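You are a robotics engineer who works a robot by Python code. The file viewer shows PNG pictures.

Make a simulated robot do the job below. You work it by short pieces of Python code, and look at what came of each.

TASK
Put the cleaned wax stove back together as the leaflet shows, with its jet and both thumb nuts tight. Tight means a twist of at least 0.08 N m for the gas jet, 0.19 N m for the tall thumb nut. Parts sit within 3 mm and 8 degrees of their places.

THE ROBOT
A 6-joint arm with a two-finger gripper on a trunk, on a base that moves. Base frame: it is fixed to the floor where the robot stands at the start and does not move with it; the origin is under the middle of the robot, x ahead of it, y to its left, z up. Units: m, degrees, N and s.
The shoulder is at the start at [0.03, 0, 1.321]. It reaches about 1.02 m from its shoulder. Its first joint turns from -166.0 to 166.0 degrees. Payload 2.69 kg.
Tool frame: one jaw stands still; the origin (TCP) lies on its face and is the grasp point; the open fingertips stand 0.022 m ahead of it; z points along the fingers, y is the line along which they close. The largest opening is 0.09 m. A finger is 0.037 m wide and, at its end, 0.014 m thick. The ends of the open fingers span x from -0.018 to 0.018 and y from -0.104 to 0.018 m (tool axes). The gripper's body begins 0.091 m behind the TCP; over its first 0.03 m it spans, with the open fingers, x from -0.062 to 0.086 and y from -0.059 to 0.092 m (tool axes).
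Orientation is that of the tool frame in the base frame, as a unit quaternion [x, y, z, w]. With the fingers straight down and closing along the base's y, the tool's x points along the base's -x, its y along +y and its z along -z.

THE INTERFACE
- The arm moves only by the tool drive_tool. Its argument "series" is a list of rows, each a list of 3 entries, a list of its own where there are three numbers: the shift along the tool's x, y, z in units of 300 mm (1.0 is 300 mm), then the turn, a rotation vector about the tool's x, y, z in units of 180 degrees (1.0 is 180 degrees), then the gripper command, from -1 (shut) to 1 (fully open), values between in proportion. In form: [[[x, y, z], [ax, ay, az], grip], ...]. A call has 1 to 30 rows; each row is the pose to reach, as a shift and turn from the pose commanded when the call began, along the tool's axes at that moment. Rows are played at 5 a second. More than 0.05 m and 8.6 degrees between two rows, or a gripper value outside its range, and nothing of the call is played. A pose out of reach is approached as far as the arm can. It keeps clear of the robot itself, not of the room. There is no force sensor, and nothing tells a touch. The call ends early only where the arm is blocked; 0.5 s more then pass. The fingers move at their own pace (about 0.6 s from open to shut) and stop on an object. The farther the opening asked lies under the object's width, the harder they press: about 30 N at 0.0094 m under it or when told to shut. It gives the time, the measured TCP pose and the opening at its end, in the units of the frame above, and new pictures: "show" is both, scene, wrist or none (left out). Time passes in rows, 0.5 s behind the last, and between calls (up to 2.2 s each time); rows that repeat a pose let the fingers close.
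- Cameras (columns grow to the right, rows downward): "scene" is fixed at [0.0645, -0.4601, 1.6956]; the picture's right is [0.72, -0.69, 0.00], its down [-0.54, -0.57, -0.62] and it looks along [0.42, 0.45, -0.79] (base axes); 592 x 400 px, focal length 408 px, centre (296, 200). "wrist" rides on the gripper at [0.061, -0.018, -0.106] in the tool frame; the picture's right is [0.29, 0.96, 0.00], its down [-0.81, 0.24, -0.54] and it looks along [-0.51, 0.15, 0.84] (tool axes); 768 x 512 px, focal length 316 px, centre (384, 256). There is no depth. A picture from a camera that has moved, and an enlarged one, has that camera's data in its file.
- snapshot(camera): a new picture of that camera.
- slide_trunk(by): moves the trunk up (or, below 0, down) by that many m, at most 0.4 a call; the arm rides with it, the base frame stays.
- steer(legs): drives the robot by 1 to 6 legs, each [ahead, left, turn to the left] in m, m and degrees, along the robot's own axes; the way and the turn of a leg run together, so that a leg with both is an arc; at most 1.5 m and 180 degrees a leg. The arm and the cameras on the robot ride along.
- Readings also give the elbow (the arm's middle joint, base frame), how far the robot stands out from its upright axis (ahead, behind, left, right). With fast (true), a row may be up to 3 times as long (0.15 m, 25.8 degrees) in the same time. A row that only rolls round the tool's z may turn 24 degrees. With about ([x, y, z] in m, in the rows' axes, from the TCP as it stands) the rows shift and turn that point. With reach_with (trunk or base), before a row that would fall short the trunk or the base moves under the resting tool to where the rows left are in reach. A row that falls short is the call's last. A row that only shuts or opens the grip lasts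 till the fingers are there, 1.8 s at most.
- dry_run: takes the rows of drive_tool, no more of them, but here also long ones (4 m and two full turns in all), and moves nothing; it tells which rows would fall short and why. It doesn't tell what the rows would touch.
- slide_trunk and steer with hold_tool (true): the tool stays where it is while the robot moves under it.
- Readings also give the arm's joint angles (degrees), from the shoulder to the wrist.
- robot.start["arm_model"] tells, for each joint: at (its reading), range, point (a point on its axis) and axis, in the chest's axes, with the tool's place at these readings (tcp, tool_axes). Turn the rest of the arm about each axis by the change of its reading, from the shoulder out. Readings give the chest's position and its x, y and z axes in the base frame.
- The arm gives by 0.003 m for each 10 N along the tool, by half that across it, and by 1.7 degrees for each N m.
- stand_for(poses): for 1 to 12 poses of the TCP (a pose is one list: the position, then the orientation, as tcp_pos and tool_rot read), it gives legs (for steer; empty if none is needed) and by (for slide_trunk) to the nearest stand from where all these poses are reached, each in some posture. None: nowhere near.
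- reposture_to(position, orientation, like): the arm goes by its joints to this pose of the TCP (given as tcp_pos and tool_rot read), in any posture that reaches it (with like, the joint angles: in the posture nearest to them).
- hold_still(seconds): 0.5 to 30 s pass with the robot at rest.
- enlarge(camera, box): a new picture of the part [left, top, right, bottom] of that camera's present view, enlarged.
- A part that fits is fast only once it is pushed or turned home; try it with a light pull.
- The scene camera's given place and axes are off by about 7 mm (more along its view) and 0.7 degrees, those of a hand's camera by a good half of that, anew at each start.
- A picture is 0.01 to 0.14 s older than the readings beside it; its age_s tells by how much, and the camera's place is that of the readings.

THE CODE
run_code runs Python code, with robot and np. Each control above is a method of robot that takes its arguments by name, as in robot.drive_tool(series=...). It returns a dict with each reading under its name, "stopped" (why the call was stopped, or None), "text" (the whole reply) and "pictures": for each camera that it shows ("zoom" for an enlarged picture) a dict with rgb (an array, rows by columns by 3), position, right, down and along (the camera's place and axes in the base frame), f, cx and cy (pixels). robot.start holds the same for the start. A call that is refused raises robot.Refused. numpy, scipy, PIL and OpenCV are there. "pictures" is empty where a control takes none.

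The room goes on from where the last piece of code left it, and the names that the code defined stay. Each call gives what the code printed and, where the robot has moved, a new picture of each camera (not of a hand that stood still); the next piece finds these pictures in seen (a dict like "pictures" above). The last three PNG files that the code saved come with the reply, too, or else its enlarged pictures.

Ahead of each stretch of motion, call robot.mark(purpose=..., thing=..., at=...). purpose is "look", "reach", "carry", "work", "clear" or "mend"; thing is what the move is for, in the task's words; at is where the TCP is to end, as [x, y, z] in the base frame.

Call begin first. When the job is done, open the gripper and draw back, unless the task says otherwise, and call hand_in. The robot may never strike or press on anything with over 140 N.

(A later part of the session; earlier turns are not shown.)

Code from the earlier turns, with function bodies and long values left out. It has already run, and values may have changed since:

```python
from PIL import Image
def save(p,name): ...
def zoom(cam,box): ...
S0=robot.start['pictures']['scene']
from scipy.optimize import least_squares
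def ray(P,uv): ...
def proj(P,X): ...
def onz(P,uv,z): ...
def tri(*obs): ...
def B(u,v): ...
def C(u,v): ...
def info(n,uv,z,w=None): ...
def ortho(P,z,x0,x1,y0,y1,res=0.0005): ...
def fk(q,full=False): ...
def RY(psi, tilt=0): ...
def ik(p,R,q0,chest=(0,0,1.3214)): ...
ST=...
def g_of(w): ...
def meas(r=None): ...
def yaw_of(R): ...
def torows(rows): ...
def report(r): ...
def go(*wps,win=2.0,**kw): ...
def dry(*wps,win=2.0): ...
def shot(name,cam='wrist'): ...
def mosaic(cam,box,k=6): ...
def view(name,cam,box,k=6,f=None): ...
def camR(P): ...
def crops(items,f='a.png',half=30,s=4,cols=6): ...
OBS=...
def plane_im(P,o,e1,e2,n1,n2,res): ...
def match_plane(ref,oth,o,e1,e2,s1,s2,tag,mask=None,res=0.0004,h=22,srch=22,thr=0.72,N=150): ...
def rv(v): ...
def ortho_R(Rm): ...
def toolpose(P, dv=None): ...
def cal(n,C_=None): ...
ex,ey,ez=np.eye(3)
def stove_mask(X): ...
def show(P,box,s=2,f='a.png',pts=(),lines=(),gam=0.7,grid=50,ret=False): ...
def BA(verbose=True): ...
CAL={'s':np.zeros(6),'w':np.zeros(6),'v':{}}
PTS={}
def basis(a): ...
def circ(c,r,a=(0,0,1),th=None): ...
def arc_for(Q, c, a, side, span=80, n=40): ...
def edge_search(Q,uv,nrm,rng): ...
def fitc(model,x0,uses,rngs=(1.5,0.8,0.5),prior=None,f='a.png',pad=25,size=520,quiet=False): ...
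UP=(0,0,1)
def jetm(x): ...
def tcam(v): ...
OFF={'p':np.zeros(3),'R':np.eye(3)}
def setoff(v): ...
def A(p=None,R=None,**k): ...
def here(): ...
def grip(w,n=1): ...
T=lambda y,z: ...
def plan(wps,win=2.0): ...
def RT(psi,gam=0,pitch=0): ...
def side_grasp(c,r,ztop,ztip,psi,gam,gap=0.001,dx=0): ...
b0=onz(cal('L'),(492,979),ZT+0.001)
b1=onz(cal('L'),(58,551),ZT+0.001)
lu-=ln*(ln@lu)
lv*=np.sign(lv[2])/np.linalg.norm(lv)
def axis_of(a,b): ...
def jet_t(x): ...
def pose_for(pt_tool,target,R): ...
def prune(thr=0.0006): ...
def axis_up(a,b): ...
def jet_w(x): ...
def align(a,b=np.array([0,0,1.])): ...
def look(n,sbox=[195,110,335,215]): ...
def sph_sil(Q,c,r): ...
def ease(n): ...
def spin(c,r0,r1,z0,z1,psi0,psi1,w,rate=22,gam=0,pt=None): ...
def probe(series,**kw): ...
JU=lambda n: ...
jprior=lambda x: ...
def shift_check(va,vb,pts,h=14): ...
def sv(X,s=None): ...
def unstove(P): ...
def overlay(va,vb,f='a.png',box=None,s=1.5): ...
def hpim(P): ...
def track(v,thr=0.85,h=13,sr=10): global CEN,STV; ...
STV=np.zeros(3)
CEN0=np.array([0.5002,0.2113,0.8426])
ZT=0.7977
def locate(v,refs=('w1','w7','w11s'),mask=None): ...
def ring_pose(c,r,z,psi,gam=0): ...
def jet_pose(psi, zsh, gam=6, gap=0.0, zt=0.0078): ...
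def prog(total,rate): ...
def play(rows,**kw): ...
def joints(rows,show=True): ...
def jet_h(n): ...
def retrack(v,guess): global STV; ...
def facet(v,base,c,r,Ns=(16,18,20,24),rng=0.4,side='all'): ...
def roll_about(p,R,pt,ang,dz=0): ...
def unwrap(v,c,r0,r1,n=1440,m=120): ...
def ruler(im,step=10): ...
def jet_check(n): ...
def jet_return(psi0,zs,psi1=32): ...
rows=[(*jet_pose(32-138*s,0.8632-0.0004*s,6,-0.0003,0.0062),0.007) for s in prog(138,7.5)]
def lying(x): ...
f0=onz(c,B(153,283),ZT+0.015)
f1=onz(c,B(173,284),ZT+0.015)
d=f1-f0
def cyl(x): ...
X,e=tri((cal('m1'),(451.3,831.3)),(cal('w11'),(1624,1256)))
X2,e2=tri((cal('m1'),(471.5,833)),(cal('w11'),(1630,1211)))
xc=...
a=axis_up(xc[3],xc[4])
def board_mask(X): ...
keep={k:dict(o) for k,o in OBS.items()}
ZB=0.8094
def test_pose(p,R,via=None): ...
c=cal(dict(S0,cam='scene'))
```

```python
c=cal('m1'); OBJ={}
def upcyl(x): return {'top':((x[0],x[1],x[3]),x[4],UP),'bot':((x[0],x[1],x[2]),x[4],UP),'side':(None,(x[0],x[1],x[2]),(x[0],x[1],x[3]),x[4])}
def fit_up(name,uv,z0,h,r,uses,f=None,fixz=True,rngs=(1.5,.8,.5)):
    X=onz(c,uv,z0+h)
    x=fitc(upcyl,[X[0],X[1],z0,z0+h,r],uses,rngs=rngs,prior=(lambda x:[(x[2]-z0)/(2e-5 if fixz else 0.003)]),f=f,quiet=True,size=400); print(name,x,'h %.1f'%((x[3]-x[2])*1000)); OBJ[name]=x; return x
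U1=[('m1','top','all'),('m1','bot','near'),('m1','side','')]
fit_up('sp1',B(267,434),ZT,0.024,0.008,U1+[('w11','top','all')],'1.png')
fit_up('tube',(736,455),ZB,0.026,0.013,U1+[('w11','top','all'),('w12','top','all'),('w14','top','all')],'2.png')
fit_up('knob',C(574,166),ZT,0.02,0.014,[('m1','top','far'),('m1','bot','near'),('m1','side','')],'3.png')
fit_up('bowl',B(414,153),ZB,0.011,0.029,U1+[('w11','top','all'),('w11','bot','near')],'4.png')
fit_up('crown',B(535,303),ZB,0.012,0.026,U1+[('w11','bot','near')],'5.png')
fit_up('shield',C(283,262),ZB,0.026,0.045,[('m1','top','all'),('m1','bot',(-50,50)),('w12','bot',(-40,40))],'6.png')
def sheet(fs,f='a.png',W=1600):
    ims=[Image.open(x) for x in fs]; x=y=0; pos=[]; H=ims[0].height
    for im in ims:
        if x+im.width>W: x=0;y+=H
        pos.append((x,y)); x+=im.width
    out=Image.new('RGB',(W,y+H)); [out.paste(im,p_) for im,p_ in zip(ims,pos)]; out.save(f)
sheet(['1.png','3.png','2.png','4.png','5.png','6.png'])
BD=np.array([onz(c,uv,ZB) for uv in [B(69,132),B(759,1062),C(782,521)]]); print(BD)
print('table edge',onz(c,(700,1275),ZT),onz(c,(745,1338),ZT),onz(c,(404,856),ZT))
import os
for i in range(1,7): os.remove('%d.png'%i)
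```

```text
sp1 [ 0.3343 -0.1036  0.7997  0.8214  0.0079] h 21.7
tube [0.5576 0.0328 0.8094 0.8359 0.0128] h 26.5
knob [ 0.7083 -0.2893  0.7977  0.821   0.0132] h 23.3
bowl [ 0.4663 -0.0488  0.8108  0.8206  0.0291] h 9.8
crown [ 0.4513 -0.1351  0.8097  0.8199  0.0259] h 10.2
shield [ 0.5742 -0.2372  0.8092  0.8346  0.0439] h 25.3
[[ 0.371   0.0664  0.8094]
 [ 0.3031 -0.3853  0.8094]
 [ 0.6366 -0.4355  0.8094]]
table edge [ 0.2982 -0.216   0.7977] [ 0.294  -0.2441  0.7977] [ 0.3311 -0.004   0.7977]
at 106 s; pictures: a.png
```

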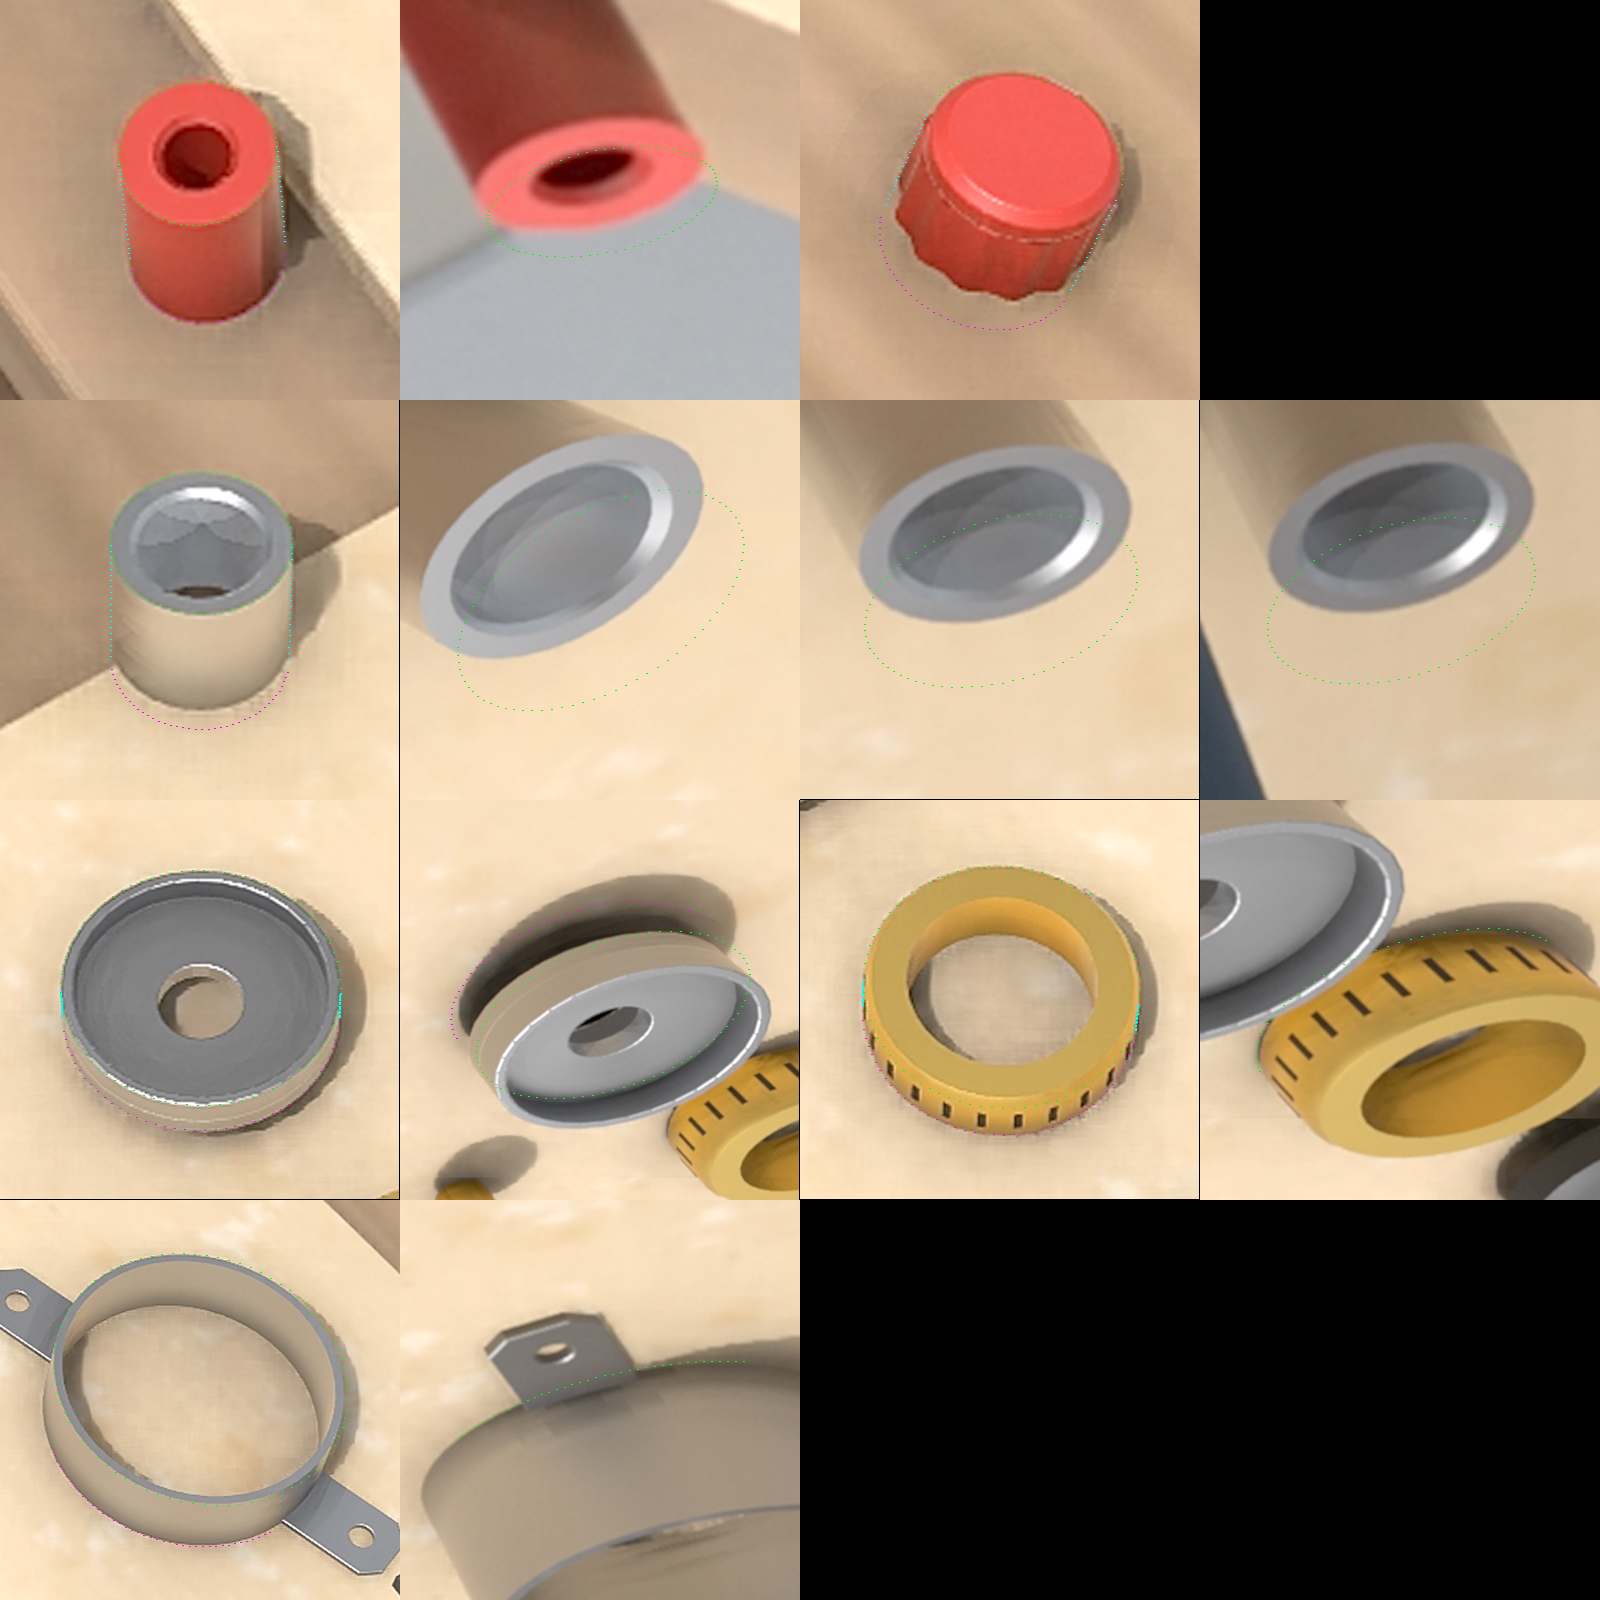

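```python
PV=np.array([0,-0.0475,-0.0811])
def jaw_rot(w):
    f=lambda w:np.arcsin((-(w+0.0116)+0.0475)/0.0916)
    return -(f(w)-f(0.0154))
def hand(w):
    """spheres (centre, radius) in the tool frame, with labels"""
    S=[];Lb=[]
    def add(c,r,l): S.append([*c,r]);Lb.append(l)
    for x in np.linspace(-0.0155,0.0155,9):
        for z in np.r_[0.0205,np.arange(0.017,-0.09,-0.005)]:
            t=np.interp(z,[-0.09,-0.03,-0.029,0,0.01,0.017,0.0205],[0.024,0.022,0.018,0.018,0.016,0.013,0.008])
            for y in (0.0015,t/2,t-0.002): add((x,y,z),0.002,'fixed')
    M=[]
    for x in np.linspace(-0.0124,0.0124,7): M.append((x,-0.0272,0.0082,0.0094,'tip')); M.append((x,-0.0195,0.0092,0.003,'edge'))
    for x in np.linspace(-0.0094,0.0094,5):
        M.append((x,-0.0383,0.008,0.0062,'bump'))
        for s in np.linspace(0.1,1,12):
            M.append((x,-0.0383-0.0285*s,0.008-0.082*s,0.0068,'back')); M.append((x,-0.028-0.0285*s,0.006-0.078*s,0.007,'mid'))
    for x in np.linspace(-0.011,0.011,5):
        for s in np.linspace(0,1,7): M.append((x,-0.0205-0.0085*s,0.002-0.029*s,0.002,'mpad'))
    Rj=rv([jaw_rot(w),0,0])
    for x,y,z,r,l in M: add(Rj@(np.array([x,y,z])-PV)+PV,r,l)
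    for x in np.linspace(-0.02,0.02,3):
        for y in np.linspace(-0.052,0.02,6):
            for z in (-0.1,-0.125): add((x,y,z),0.011,'body')
    add((0.068,-0.02,-0.114),0.026,'cam'); add((-0.045,0,-0.108),0.022,'box')
    for c_,r in [((-0.02,0.075,-0.115),0.03),((-0.02,0.095,-0.14),0.035),((-0.02,0.12,-0.165),0.03),((0.005,0.07,-0.1),0.015),((-0.045,0.08,-0.115),0.022)]: add(c_,r,'lamp')
    for z in (-0.15,-0.19,-0.24): add((0,0,z),0.052 if z>-0.2 else 0.07,'wrist')
    return np.array(S),np.array(Lb)
def draw_hand(sv_,w,box,s,f,which=None):
    Q=tcam(sv_); S,Lb=hand(w); ls=[sph_sil(Q,c_[:3],c_[3])[::(4 if c_[3]<0.012 else 1)] for c_,l in zip(S,Lb) if (c_[3]>0.004 and abs(abs(c_[0])-0.011)<0.002) or l in('cam','box','lamp','wrist')]
    return show(sv_,box,s,lines=[np.vstack(ls),proj(Q,S[Lb=='fixed',:3])],ret=True,grid=0)
ims=[draw_hand('s13',0.017,[100,0,500,420],2,None),draw_hand('s12',0.0156,[100,0,520,420],2,None)]
out=Image.new('RGB',(1640,840)); out.paste(ims[0],(0,0)); out.paste(ims[1],(800,0)); out.save('a.png')
draw_hand('s1',0.0321,[0,100,620,640],2,None).save('b.png')
```

```text
at 106 s; pictures: a.png, b.png
```

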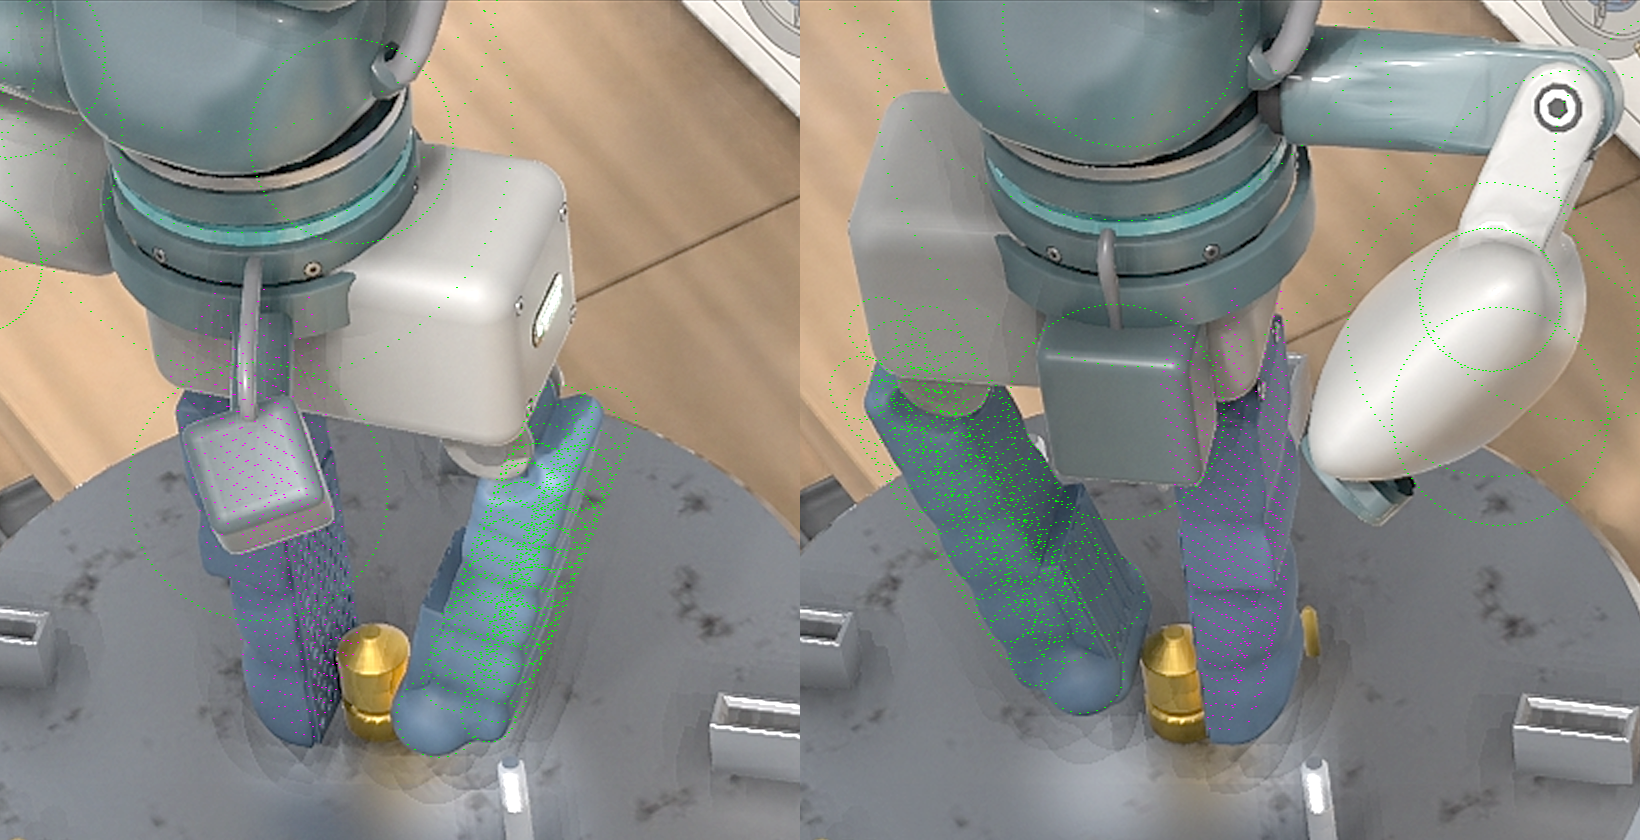

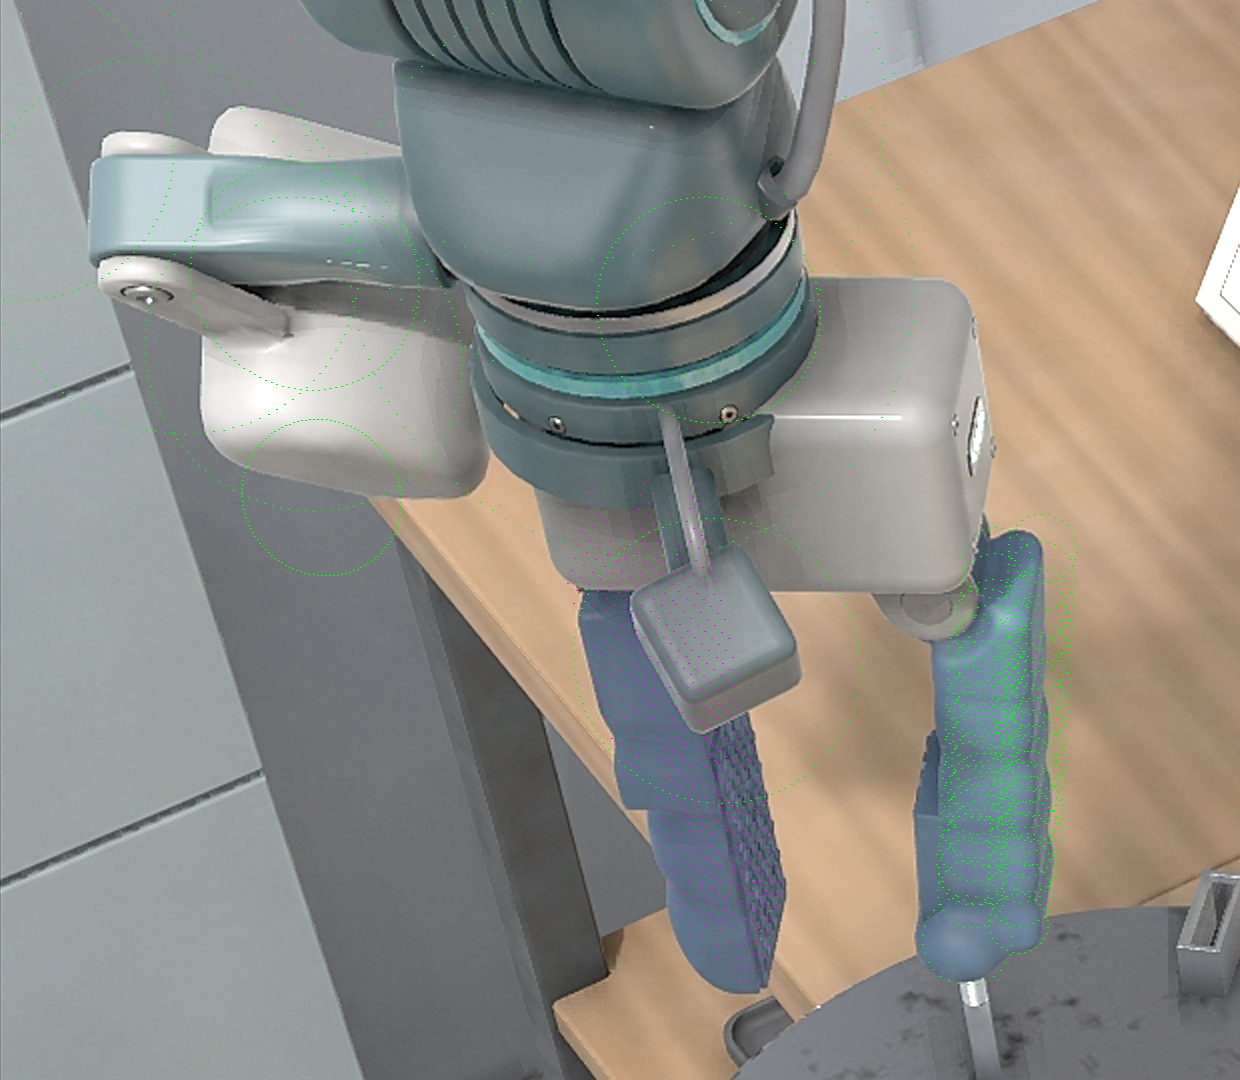

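```python
_hand=hand
from functools import lru_cache
@lru_cache(None)
def hand(w):
    S,Lb=_hand(w); m=Lb=='lamp'; S2=S[m].copy(); S2[:,0]=-S2[:,0]*0.9
    S=S.copy(); b=(Lb=='back')|(Lb=='mid'); S[b,1]+=0.005*np.clip((0.008-S[b,2])/0.082,0,1)
    return np.vstack([S,S2]),np.r_[Lb,Lb[m]]
def sd_cyl(X,c,r,z0,z1,ri=0):
    rad=np.hypot(X[:,0]-c[0],X[:,1]-c[1]); a=np.maximum(rad-r,ri-rad) if ri else rad-r; b=np.maximum(z0-X[:,2],X[:,2]-z1)
    return np.hypot(np.maximum(a,0),np.maximum(b,0))+np.minimum(np.maximum(a,b),0)
def sd_box(X,c,h,yaw=0,Rm=None):
    q=np.abs((X-np.array(c))@(rv([0,0,yaw]) if Rm is None else Rm))-np.array(h)
    return np.linalg.norm(np.maximum(q,0),axis=1)+np.minimum(q.max(1),0)
by=BD[0]-BD[1]; bx=BD[2]-BD[1]; BYAW=np.arctan2(bx[1],bx[0]); BX=np.array([np.cos(BYAW),np.sin(BYAW),0]); BY=np.array([-BX[1],BX[0],0])
ENV={}
ENV['board']=lambda X:sd_box(X,BD[1]+by/2+bx/2-[0,0,0.006],[np.linalg.norm(bx)/2,np.linalg.norm(by)/2,0.006],BYAW)
ENV['table']=lambda X:sd_box(X,np.array([0.3311,-0.004,ZT-0.01])+BX*0.28,[0.28,0.8,0.01],BYAW)
ENV['leaflet']=lambda X:sd_box(X,(b0+b1)/2+lv*0.15+[0.003,0,0],[0.003,0.215,0.15],Rm=np.array([np.cross(lu,lv),lu,lv]).T)
def put(name,c,r,z0,z1,ri=0): c=tuple(c[:2]); ENV[name]=lambda X:sd_cyl(X,c,r,z0,z1,ri)
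def put_sv(name,c0,r,h0,h1,ri=0): ENV[name]=lambda X:sd_cyl(X,sv(np.r_[c0[:2],CEN0[2]]),r,CEN0[2]+h0,CEN0[2]+h1,ri)
SYAW0=np.arctan2(*(PTS['studL']-PTS['studR'])[1::-1])-np.pi/2
def spol(r,deg,h=0): a=SYAW0+np.radians(deg); return CEN0+[r*np.cos(a),r*np.sin(a),h]
print('stove yaw',np.degrees(SYAW0),[(n,((PTS[n]-CEN0)@rv([0,0,SYAW0])*1000).round(1)) for n in ['c','pin','studL','studR','valve']],[((PTS[n]-CEN0)@rv([0,0,SYAW0-np.pi/4])*1000).round(1) for n in ['sFR1','sFR2','sFR3','sFR4']])
put_sv('stove',CEN0,0.114,-0.045,0); put_sv('jet',CEN0,0.009,0,0.0262); put_sv('pin',PTS['pin'],0.0016,0,0.015); put_sv('studL',PTS['studL'],0.003,0,0.04); put_sv('studR',PTS['studR'],0.003,0,0.04); put_sv('valve',PTS['valve'],0.003,0,0.0165); put_sv('valveflange',PTS['valve'],0.007,0,0.004)
for k in range(4): ENV['sock%d'%k]=(lambda k:lambda X:sd_box(X,sv(spol(0.0958,45+90*k,0.008)),[0.0138,0.0053,0.008],SYAW0+STV[2]+np.radians(45+90*k)))(k)
print('tube',tri((c,(736,455)),(cal('w11'),(2137,636))),'nut1',tri((c,B(341,307)),(cal('w11'),(1932,1296))),'bowl',tri((c,B(414,152)),(cal('w11'),(2037,1082))),'w1',tri((c,B(436,468)),(cal('w11'),(2027,1311))),'sp1',tri((c,B(267,434)),(cal('w11'),(1811.5,1333))))
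put('sp1',(0.3348,-0.1030),0.008,ZT,0.821); put('nut1',onz(c,B(341,307),0.843),0.013,ZB,0.843); put('nut2',onz(c,C(309,780),0.843),0.013,ZB,0.843)
put('tube',onz(c,(736,455),0.831),0.013,ZB,0.831); put('bowl',onz(c,B(414,152),0.829),0.029,ZB,0.829); put('crown',OBJ['crown'],0.026,ZB,0.823); put('cap',onz(c,B(668,467),0.82),0.029,ZB,0.822)
put('shield',OBJ['shield'],0.044,ZB,0.835); put('knob',OBJ['knob'],0.014,ZT,0.82); put('w1',onz(c,B(436,468),0.822),0.009,ZB,0.826); put('w2',onz(c,B(505,558),0.822),0.009,ZB,0.826)
put('ign',onz(c,B(781,930),ZB),0.0045,ZB,0.86); put('tray',onz(c,(1125,398),0.812),0.078,ZT,0.83)
put('peg1',onz(c,B(585,674),ZB),0.003,ZB,0.821); put('peg2',onz(c,B(680,797),ZB),0.003,ZB,0.821)
def clear(p,R,w,skip=(),top=5,extra=None,ret=False):
    S,Lb=hand(round(w,4)); X=p+S[:,:3]@R.T; out=[]
    for n,f in list(ENV.items())+list((extra or {}).items()):
        if n in skip: continue
        d=f(X)-S[:,3]; i=d.argmin(); out.append((round(d[i]*1000,1),n,str(Lb[i])))
    out.sort()
    if ret: return out
    print('  '.join('%s/%s %.1f'%(n,l,d) for d,n,l in out[:top]))
def clear_rows(rows,skip=(),top=6):
    best={}
    for k,(p,R,w) in enumerate(rows):
        for d,n,l in clear(p+OFF['p'],OFF['R']@R,w,skip,ret=True):
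            if n not in best or d<best[n][0]: best[n]=(d,n,l,k)
    print('path:','  '.join('%s/%s %.1f @%d'%(n,l,d,k) for d,n,l,k in sorted(best.values())[:top]))
ca=axis_up(xc[3],xc[4]); ctop=xc[:3]
def collar_pose(phi,gam,depth,dx,gap=0.001,psi=-9):
    R=RT(psi,gam,0); R=rv(RT(psi)[:,1]*np.radians(-phi))@R
    yh=RT(psi)[:,1]; m=ctop-ca*depth-yh*0.0148        # where the moving edge is to touch
    p=m-R@np.array([dx,0,0.012]); d=((ctop+yh*0.0148)-p)@R[:,1]
    return p+R[:,1]*(d+gap+0.0005),R
for phi in [25,30]:
  for gam in [4,7]:
    for depth in [0.003,0.004]:
        p,R=collar_pose(phi,gam,depth,0.003); print(phi,gam,depth,R[:,2].round(2),end=' '); clear(p,R,0.036,top=3); print('     closed',end=' '); clear(p,R,0.029,top=3)
```

```text
stove yaw -8.057359503118011 [('c', array([-0. , -0.1, 16.8])), ('pin', array([34.7, -0.1, 14.8])), ('studL', array([-0.2, 62.9, 39.7])), ('studR', array([ -0.2, -62.9,  39.6])), ('valve', array([-93.9,  -0.2,  16.4]))] [array([107.5,  -5.4,  15.8]), array([107.4,   5. ,  15.7]), array([79.9, -5.4, 15.9]), array([80. ,  5. , 15.7])]
tube (array([0.5612, 0.0353, 0.83  ]), [0.41, 0.41]) nut1 (array([ 0.3873, -0.0887,  0.8362]), [0.23, 0.23]) bowl (array([ 0.4631, -0.0525,  0.8279]), [0.43, 0.43]) w1 (array([ 0.3723, -0.1588,  0.8194]), [0.17, 0.17]) sp1 (array([ 0.3348, -0.1032,  0.8196]), [0.25, 0.25])
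25 4 0.003 [ 0.43  0.   -0.9 ] board/tip 0.8  table/tip 4.9  nut1/bump 24.9
     closed board/tip 1.5  table/fixed 5.0  nut1/bump 28.9
25 4 0.004 [ 0.43  0.   -0.9 ] board/tip -0.1  table/tip 4.1  nut1/bump 24.4
     closed board/tip 0.6  table/fixed 4.3  nut1/bump 28.4
25 7 0.003 [ 0.43  0.05 -0.9 ] board/tip -0.0  table/tip 4.1  nut1/bump 24.3
     closed board/tip 1.0  table/tip 5.1  nut1/bump 28.5
25 7 0.004 [ 0.43  0.05 -0.9 ] board/tip -1.0  table/tip 3.4  nut1/bump 23.9
     closed board/tip 0.1  table/tip 4.3  nut1/bump 28.1
30 4 0.003 [ 0.5  -0.01 -0.86] board/tip 1.4  table/tip 4.2  nut1/bump 25.5
     closed board/tip 2.2  table/fixed 4.3  nut1/bump 29.4
30 4 0.004 [ 0.5  -0.01 -0.86] board/tip 0.5  table/tip 3.4  nut1/bump 25.0
     closed board/tip 1.2  table/fixed 3.6  nut1/bump 29.0
30 7 0.003 [ 0.51  0.04 -0.86] board/tip 0.6  table/tip 3.4  nut1/bump 24.8
     closed board/tip 1.7  table/tip 4.3  nut1/bump 28.9
30 7 0.004 [ 0.51  0.04 -0.86] board/tip -0.3  table/tip 2.6  nut1/bump 24.3
     closed board/tip 0.7  table/tip 3.6  nut1/bump 28.5
at 106 s; pictures: none, as the robot has not moved
```

```python
def chest(): return np.array(ST['last']['chest position'])+[0.001,0.003,-0.005]
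def jpath(a,b,qa=None,qb=None,n=10,**kw):
    """waypoints from commanded pose a to b, straight in the joints"""
    ch=chest(); q0=np.array(ST['last']['joint angles'],float)
    qa,e1=ik(a['p'],a['R'],q0 if qa is None else qa,ch); qb,e2=ik(b['p'],b['R'],qa if qb is None else qb,ch); assert max(e1,e2)<1,(e1,e2,qa,qb)
    out=[]
    for s in np.linspace(0,1,n+1)[1:]:
        p,R=fk(qa+(qb-qa)*s); out.append(dict(p=p+ch,R=ortho_R(R),n=0.01,**kw))
    out[-1].update(p=b['p'],R=b['R']); return out
def seed(p,psi,q6=10):
    az=np.degrees(np.arctan2(p[1],p[0]-0.03)); return [-az,65,0,115,0,q6,(az-psi+180)%360-180]
def check(rows,skip=(),dr=True):
    joints(rows); clear_rows(rows,skip)
    if dr:
        rr=rows if len(rows)<=30 else [rows[i] for i in np.linspace(0,len(rows)-1,30).round().astype(int)]
        print(robot.dry_run(series=torows(rr))['text'])
OFF['p']=np.array([-0.0010,-0.0012,0.0013]); OFF['R']=rv(np.radians([0.1,-0.1,0.1]))
pg,Rg=collar_pose(30,4,0.005,0.003)
pre=A(pg-Rg[:,2]*0.028,Rg); hi=A(pg-Rg[:,2]*0.06+[0.01,0,0.015],Rg)
p0,R0_=here(); up=A(p0+[0.0015,0,0.062],RT(-95))
w_old=ST['w']; ST['w']=0.023
rows=[(ST['p'],ST['R'],0.023)]+plan([dict(p=ST['p']+ST['R'][:,1]*0.0015+[0,0,0.004],n=0.7),dict(p=ST['p']+[0.0015,0,0.03],v=0.02),up]+jpath(up,hi,qa=seed(up['p'],-95),qb=seed(hi['p'],-9,-60),w=0.035)+[dict(pre,v=0.02)])
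ST['w']=w_old
check(rows)
```

```text
Traceback (most recent call last):
  File "code72", line 22, in <module>
    rows=[(ST['p'],ST['R'],0.023)]+plan([dict(p=ST['p']+ST['R'][:,1]*0.0015+[0,0,0.004],n=0.7),dict(p=ST['p']+[0.0015,0,0.03],v=0.02),up]+jpath(up,hi,qa=seed(up['p'],-95),qb=seed(hi['p'],-9,-60),w=0.035)+[dict(pre,v=0.02)])
                                                                                                                                          ~~~~~^^^^^^^^^^^^^^^^^^^^^^^^^^^^^^^^^^^^^^^^^^^^^^^^^^^^^^^^^^^^
  File "code72", line 5, in jpath
    qa,e1=ik(a['p'],a['R'],q0 if qa is None else qa,ch); qb,e2=ik(b['p'],b['R'],qa if qb is None else qb,ch); assert max(e1,e2)<1,(e1,e2,qa,qb)
                                                                                                                     ^^^^^^^^^^^^
AssertionError: (np.float64(4.489804496912057e-13), np.float64(20.330966083021575), array([-22.3356,  55.4633,   0.    , 107.9106,  -0.5357,  16.8615, 117.9415]), array([  0.158 ,  73.0977,   0.    , 147.    ,   0.7816, -69.6743,   7.3462]))
at 106 s; pictures: none, as the robot has not moved
```

```python
ST['w']=0.023
pre=A(pg-Rg[:,2]*0.012+[0,0,0.014],Rg); hi=A(pg+[0.012,0,0.055],Rg)
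rows=[(ST['p'],ST['R'],0.023)]+plan([dict(p=ST['p']+ST['R'][:,1]*0.0015+[0,0,0.004],n=0.7),dict(p=ST['p']+[0.0015,0,0.03],v=0.02),up]+jpath(up,hi,qa=seed(up['p'],-95),qb=seed(hi['p'],-9,-60),w=0.035)+[dict(pre,v=0.02)])
ST['w']=w_old
check(rows)
```

```text
21 rows; q min [-24.  56.   0. 107. -37. -71.   7.] max [  0.  78.   0. 145.   2.  13. 167.] end [  0.  78.   0. 144.   1. -71.   7.] max step [ 2.  3.  0.  3. 14.  7. 19.] err 0.0
path: stove/fixed -4.5 @11  studR/fixed -3.7 @8  jet/fixed -2.4 @0  sock2/tip 3.9 @8  pin/fixed 9.4 @1  board/tip 16.0 @13
every row is in reach
at 106 s; pictures: scene, wrist
```

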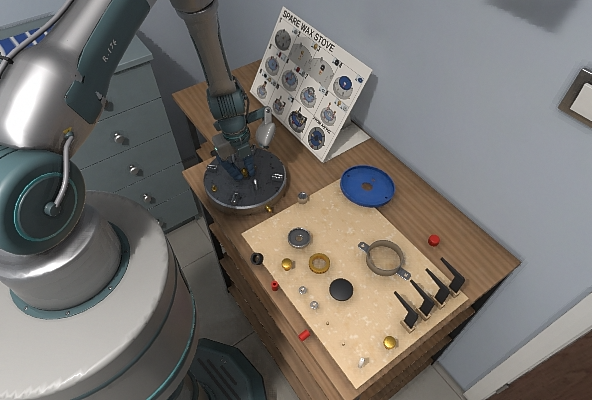

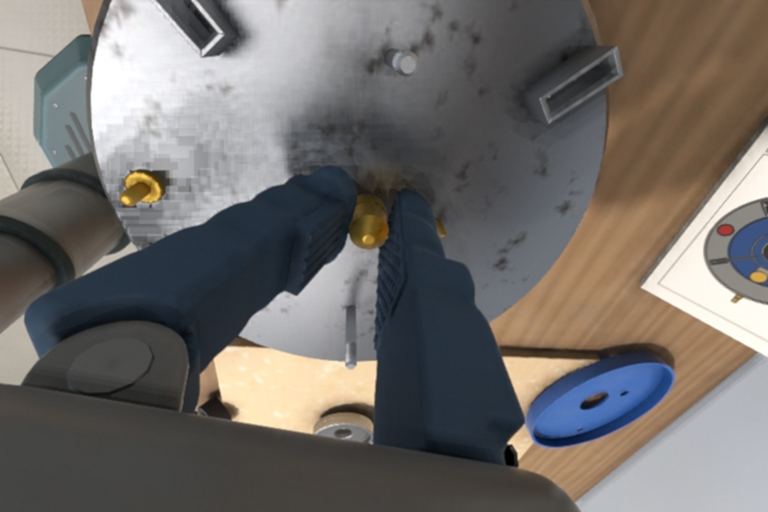

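```python
def jpath(a,b,qa=None,qb=None,n=12,lift=0.0,**kw):
    """waypoints from commanded pose a to b, straight in the joints, but at a steady height plus an arch"""
    ch=chest(); q0=np.array(ST['last']['joint angles'],float)
    qa,e1=ik(a['p'],a['R'],q0 if qa is None else qa,ch); qb,e2=ik(b['p'],b['R'],qa if qb is None else qb,ch); assert max(e1,e2)<1,(e1,e2,qa,qb)
    out=[]
    for s in np.linspace(0,1,n+1)[1:]:
        p,R=fk(qa+(qb-qa)*s); p=p+ch; p[2]=a['p'][2]+(b['p'][2]-a['p'][2])*s+lift*np.sin(np.pi*s); out.append(dict(p=p,R=ortho_R(R),n=0.01,**kw))
    out[-1].update(p=b['p'],R=b['R']); return out
ST['w']=0.023
rows=[(ST['p'],ST['R'],0.023)]+plan([dict(p=ST['p']+ST['R'][:,1]*0.0015+[0,0,0.004],n=0.7),dict(p=ST['p']+[0.0015,0,0.03],v=0.02),up]+jpath(up,hi,qa=seed(up['p'],-95),qb=seed(hi['p'],-9,-60),w=0.035,lift=0.012)+[dict(pre,v=0.02)])
ST['w']=w_old
check(rows,skip=['jet'])
```

```text
21 rows; q min [-24.  53.   0. 107. -37. -71.   7.] max [  0.  78.   0. 145.   4.  14. 167.] end [  0.  78.   0. 144.   1. -71.   7.] max step [ 2.  4.  0.  4. 14.  8. 19.] err 0.0
path: stove/tip 3.3 @0  pin/fixed 9.4 @1  studR/fixed 21.8 @8  board/tip 23.5 @20  table/tip 27.1 @20  nut1/bump 28.6 @18
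every row is in reach
at 106 s; pictures: scene, wrist
```

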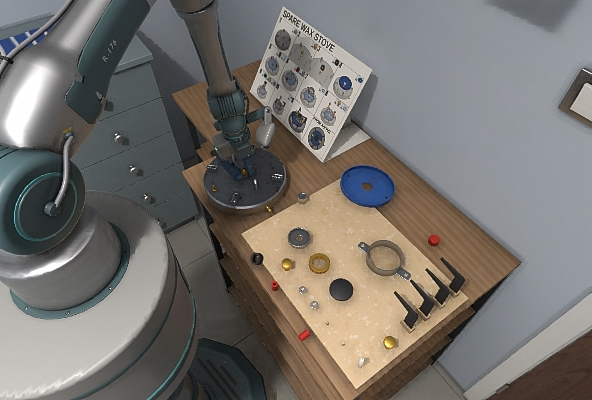

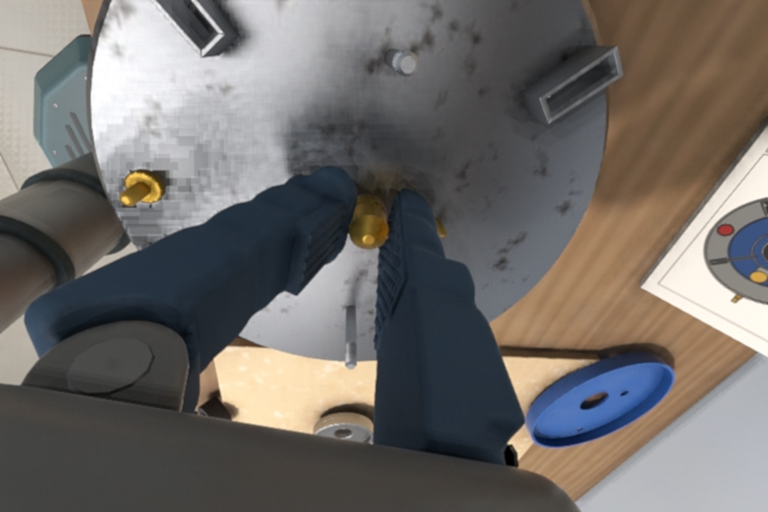

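```python
robot.mark(purpose='clear',thing='gas jet',at=list(rows[5][0]))
play(rows[:6])
robot.mark(purpose='reach',thing='black collar',at=list(pg))
play(rows[6:])
look('27',[190,140,340,320]); track('s27'); jet_h('27')
show('s27',[150,450,650,950],2,'b.png'); show('w27',[700,350,1500,1050],1.3,'c.png')
```

```text
t 109.4 tcp [0.4964 0.1809 0.9271] yaw -93.7 open 0.0346 | meas-cmd mm [ 0.3 -3.6  1.8] deg [ 0.26 -0.41 -0.14] q [-21.5, 55.2, 0.0, 110.1, -1.3, 12.7, 116.4] 
t 113.6 tcp [ 0.3421 -0.0044  0.8524] yaw -6.9 open 0.0346 | meas-cmd mm [-0.5 -2.6  1.5] deg [ 0.04 -0.15  0.17] q [0.4, 77.9, 0.0, 143.0, 0.4, -71.5, 7.3] 
stove shift mm [-10.87 -18.16] turn deg -1.27 74 feat, res 0.12
jet top over stove mm 26.57
at 114 s; pictures: scene, wrist, a.png, b.png, c.png
```

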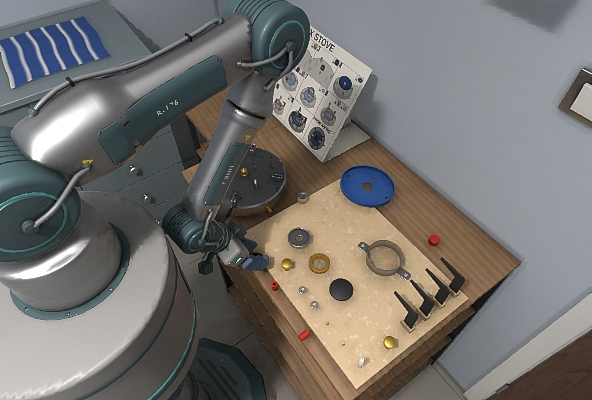

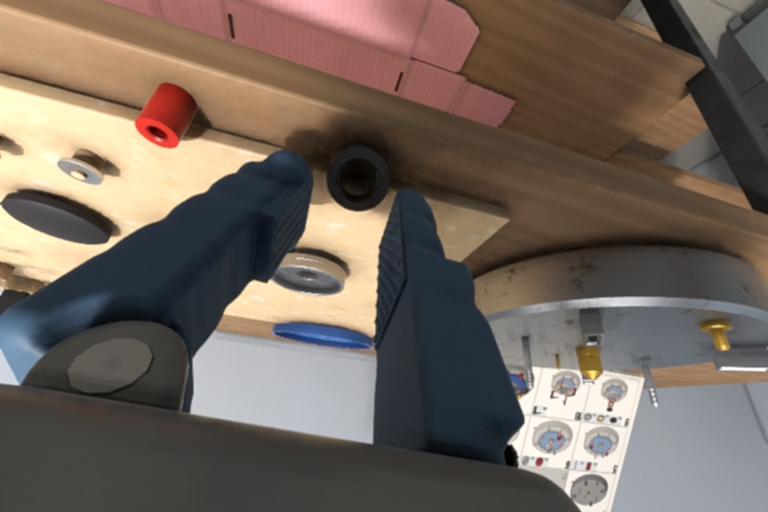

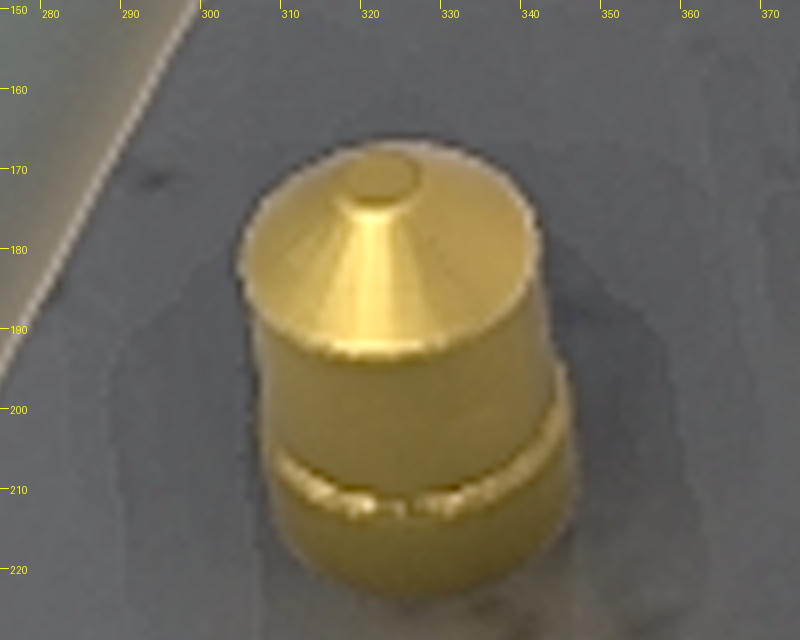

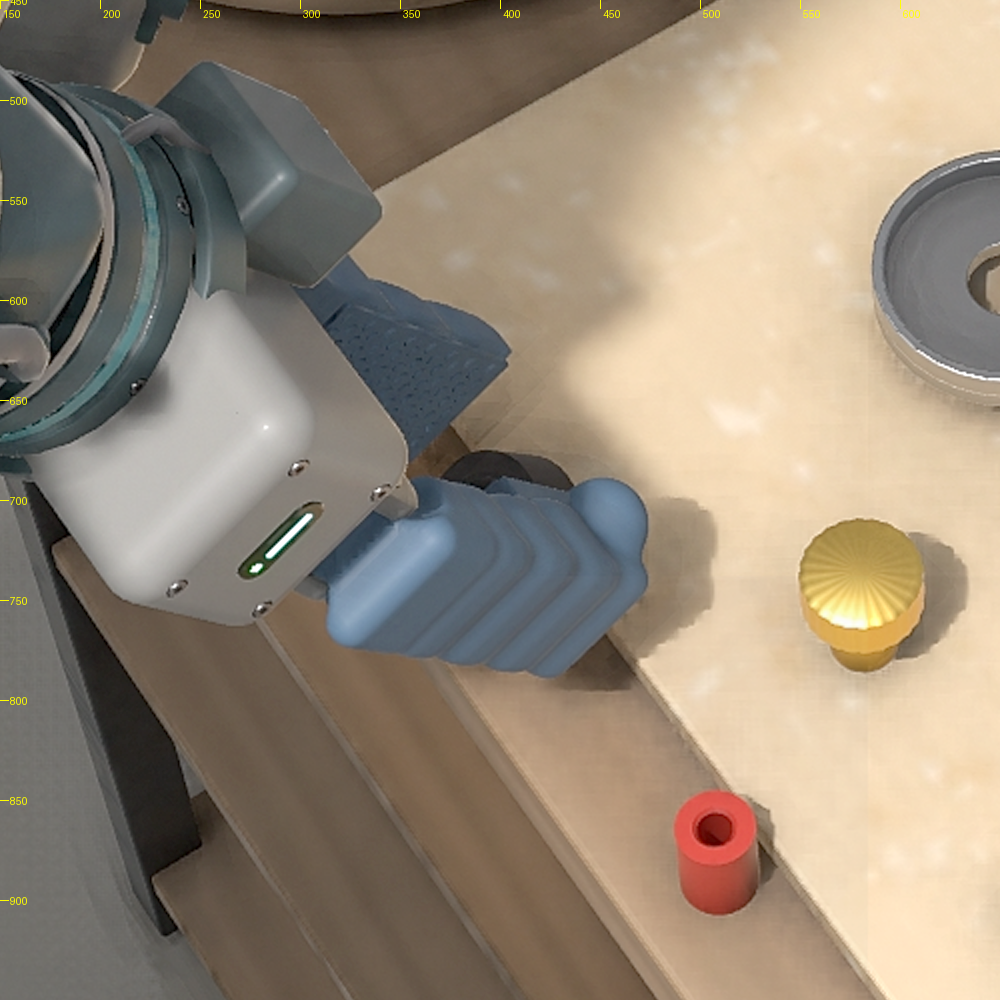

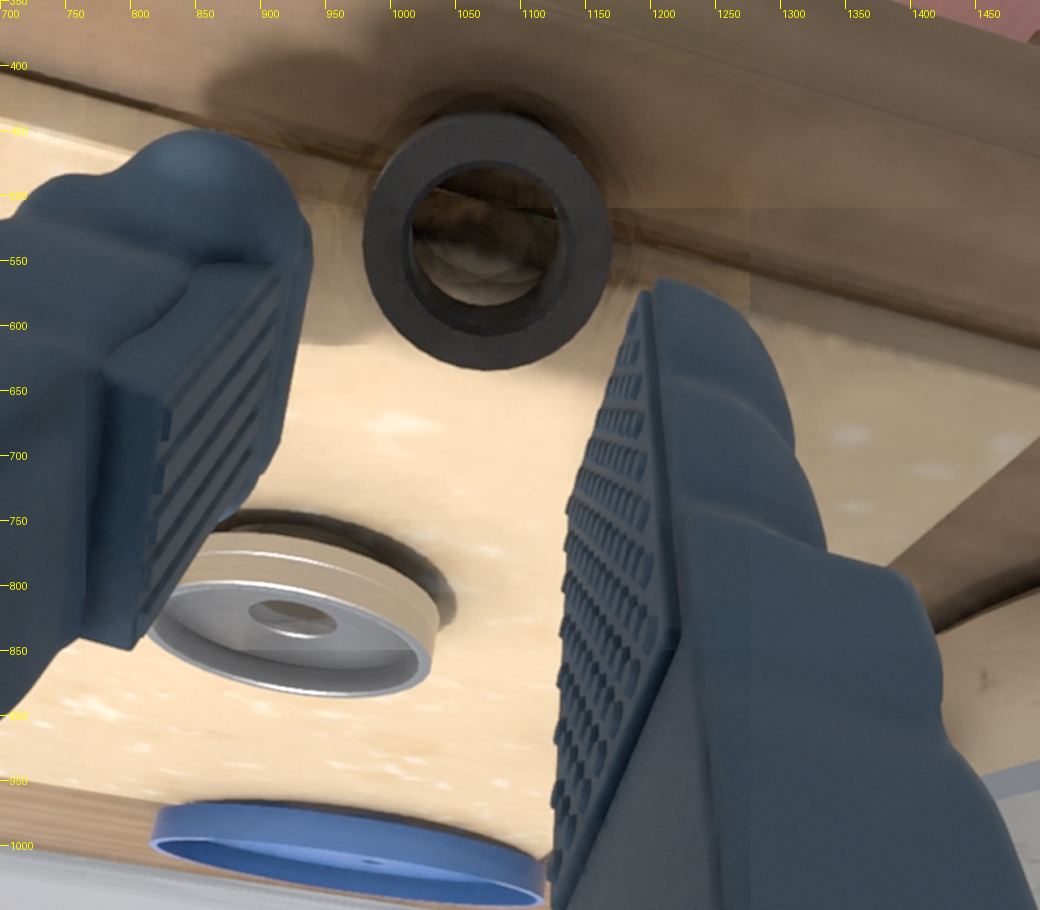

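```python
view('w27j','wrist',[525,325,653,410],6); view('w27w','wrist',[0,120,128,250],6)
show('w27j',[200,50,550,400],2.5,'a.png',gam=0.7); show('w27w',[0,0,768,780],1.2,'b.png',gam=0.7)
def fit_view(v,model,x0,uses,pts=(),rngs=(1.5,.8,.5,.4),prior=None,f='c.png',size=450,alias=()):
    """fit a model together with the pose error of the wrist view v; pts: (world point or ('ray',view,uv,z0),uv)"""
    x=np.array(x0,float); dv=CAL['v'].get(v,np.zeros(6)).copy(); n=len(x)
    def curve(m,Q,th):
        if m[0] is None:
            _,c0,c1,r=m; c0=np.array(c0);c1=np.array(c1); a=(c1-c0)/np.linalg.norm(c1-c0); d=Q['position']-c0; d=d-a*(d@a); D=np.linalg.norm(d); d/=D; s=np.cross(a,d)
            t=np.abs(th)-1; off=r*(r/D*d[None]+np.sign(th)[:,None]*np.sqrt(1-(r/D)**2)*s[None]); return proj(Q,c0+t[:,None]*(c1-c0)+off)
        return proj(Q,circ(m[0],m[1],m[2],th))
    def cams(dv):
        for a in (v,)+tuple(alias): CAL['v'][a]=dv
        return {u_:cal(u_) for u_ in {u[0] for u in uses}|{v}}
    for rg in rngs:
        data=[]; m=model(x); Cq=cams(dv)
        for vv,nm,side in uses:
            Q=Cq[vv]; mm=m[nm]
            if mm[0] is None: t=1+np.linspace(0.02,0.98,20); th={'L':-t,'R':t}.get(side,np.r_[t,-t]); c_=np.array(mm[1])
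            else: th=arc_for(Q,mm[0],mm[2],side); c_=np.array(mm[0])
            uv=curve(mm,Q,th); tg=curve(mm,Q,th+1e-3)-uv; tg/=np.linalg.norm(tg,axis=1)[:,None]; nr=np.stack([tg[:,1],-tg[:,0]],1)
            sc=Q['f']/((c_-Q['position'])@Q['along'])/1000
            e,g=edge_search(Q,uv,nr,max(rg*sc,1.5)); data.append((vv,nm,th,e,nr,np.clip(g/np.percentile(g,60),0,1),sc))
        def res(y):
            m=model(y[:n]); Cq=cams(y[n:]); r=[((curve(m[nm],Cq[vv],th)-e)*nr).sum(1)*w/sc/0.15 for vv,nm,th,e,nr,w,sc in data]
            Q=Cq[v]
            for X,uv in pts: r.append((proj(Q,X)-uv)*((X-Q['position'])@Q['along'])/Q['f']/0.0001)
            r.append(y[n:]/np.r_[[.0005]*3,[.001]*3]*1.5)
            if prior: r.append(np.atleast_1d(prior(y[:n])))
            return np.concatenate(r)
        s=least_squares(res,np.r_[x,dv],loss='cauchy',f_scale=max(1.,rg*2),x_scale=0.001); x,dv=s.x[:n],s.x[n:]
    Cq=cams(dv); print('fit',x,'res %.3f'%(np.median(np.abs(s.fun))*0.15),'dv',(dv[:3]*1000).round(2),np.degrees(dv[3:]).round(2))
    if f:
        m=model(x); ims=[]
        for vv in dict.fromkeys(u[0] for u in uses):
            ls=[curve(m[nm],Cq[vv],th) for v2,nm,th,e,nr,w,sc in data if v2==vv]; A_=np.vstack(ls); c_=(A_.min(0)+A_.max(0))/2; h=(A_.max(0)-A_.min(0)).max()/2*1.2+10
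            ims.append(show(Cq[vv],[c_[0]-h,c_[1]-h,c_[0]+h,c_[1]+h],size/(2*h),lines=ls,grid=0,ret=True,gam=0.6))
        out=Image.new('RGB',(size*len(ims),size)); [out.paste(im,(i*size,0)) for i,im in enumerate(ims)]; out.save(f)
    setoff(v); return x
def two(x):
    d=cyl(x[:8]); d['sp']=((x[8],x[9],x[10]),0.0079,UP); d['spb']=((x[8],x[9],ZT),0.0079,UP); return d
x=fit_view('w27',two,np.r_[xc,0.3348,-0.1032,0.8196],[('m1','top','all'),('m1','in','all'),('m1','bot','near'),('m1','side',''),('m1','sp','all'),('m1','spb','near'),('w11','top','near'),('w11','bot','near'),('w11','side',''),('w11','sp','all'),('w27','top','all'),('w27','sp','all'),('w27','spb','near')],size=600)
xc=x[:8]; SP1=x[8:]
```

```text
fit [ 0.3465 -0.0188  0.8179 -0.8336  0.1326  0.0149  0.0138  0.0092  0.3348 -0.1029  0.8198] res 0.036 dv [ 0.01  0.92 -0.3 ] [ 0.02  0.01 -0.17]
OFF [-0.03 -1.03  0.48] [ 0.06 -0.16 -0.03]
at 114 s; pictures: a.png, b.png, c.png
```

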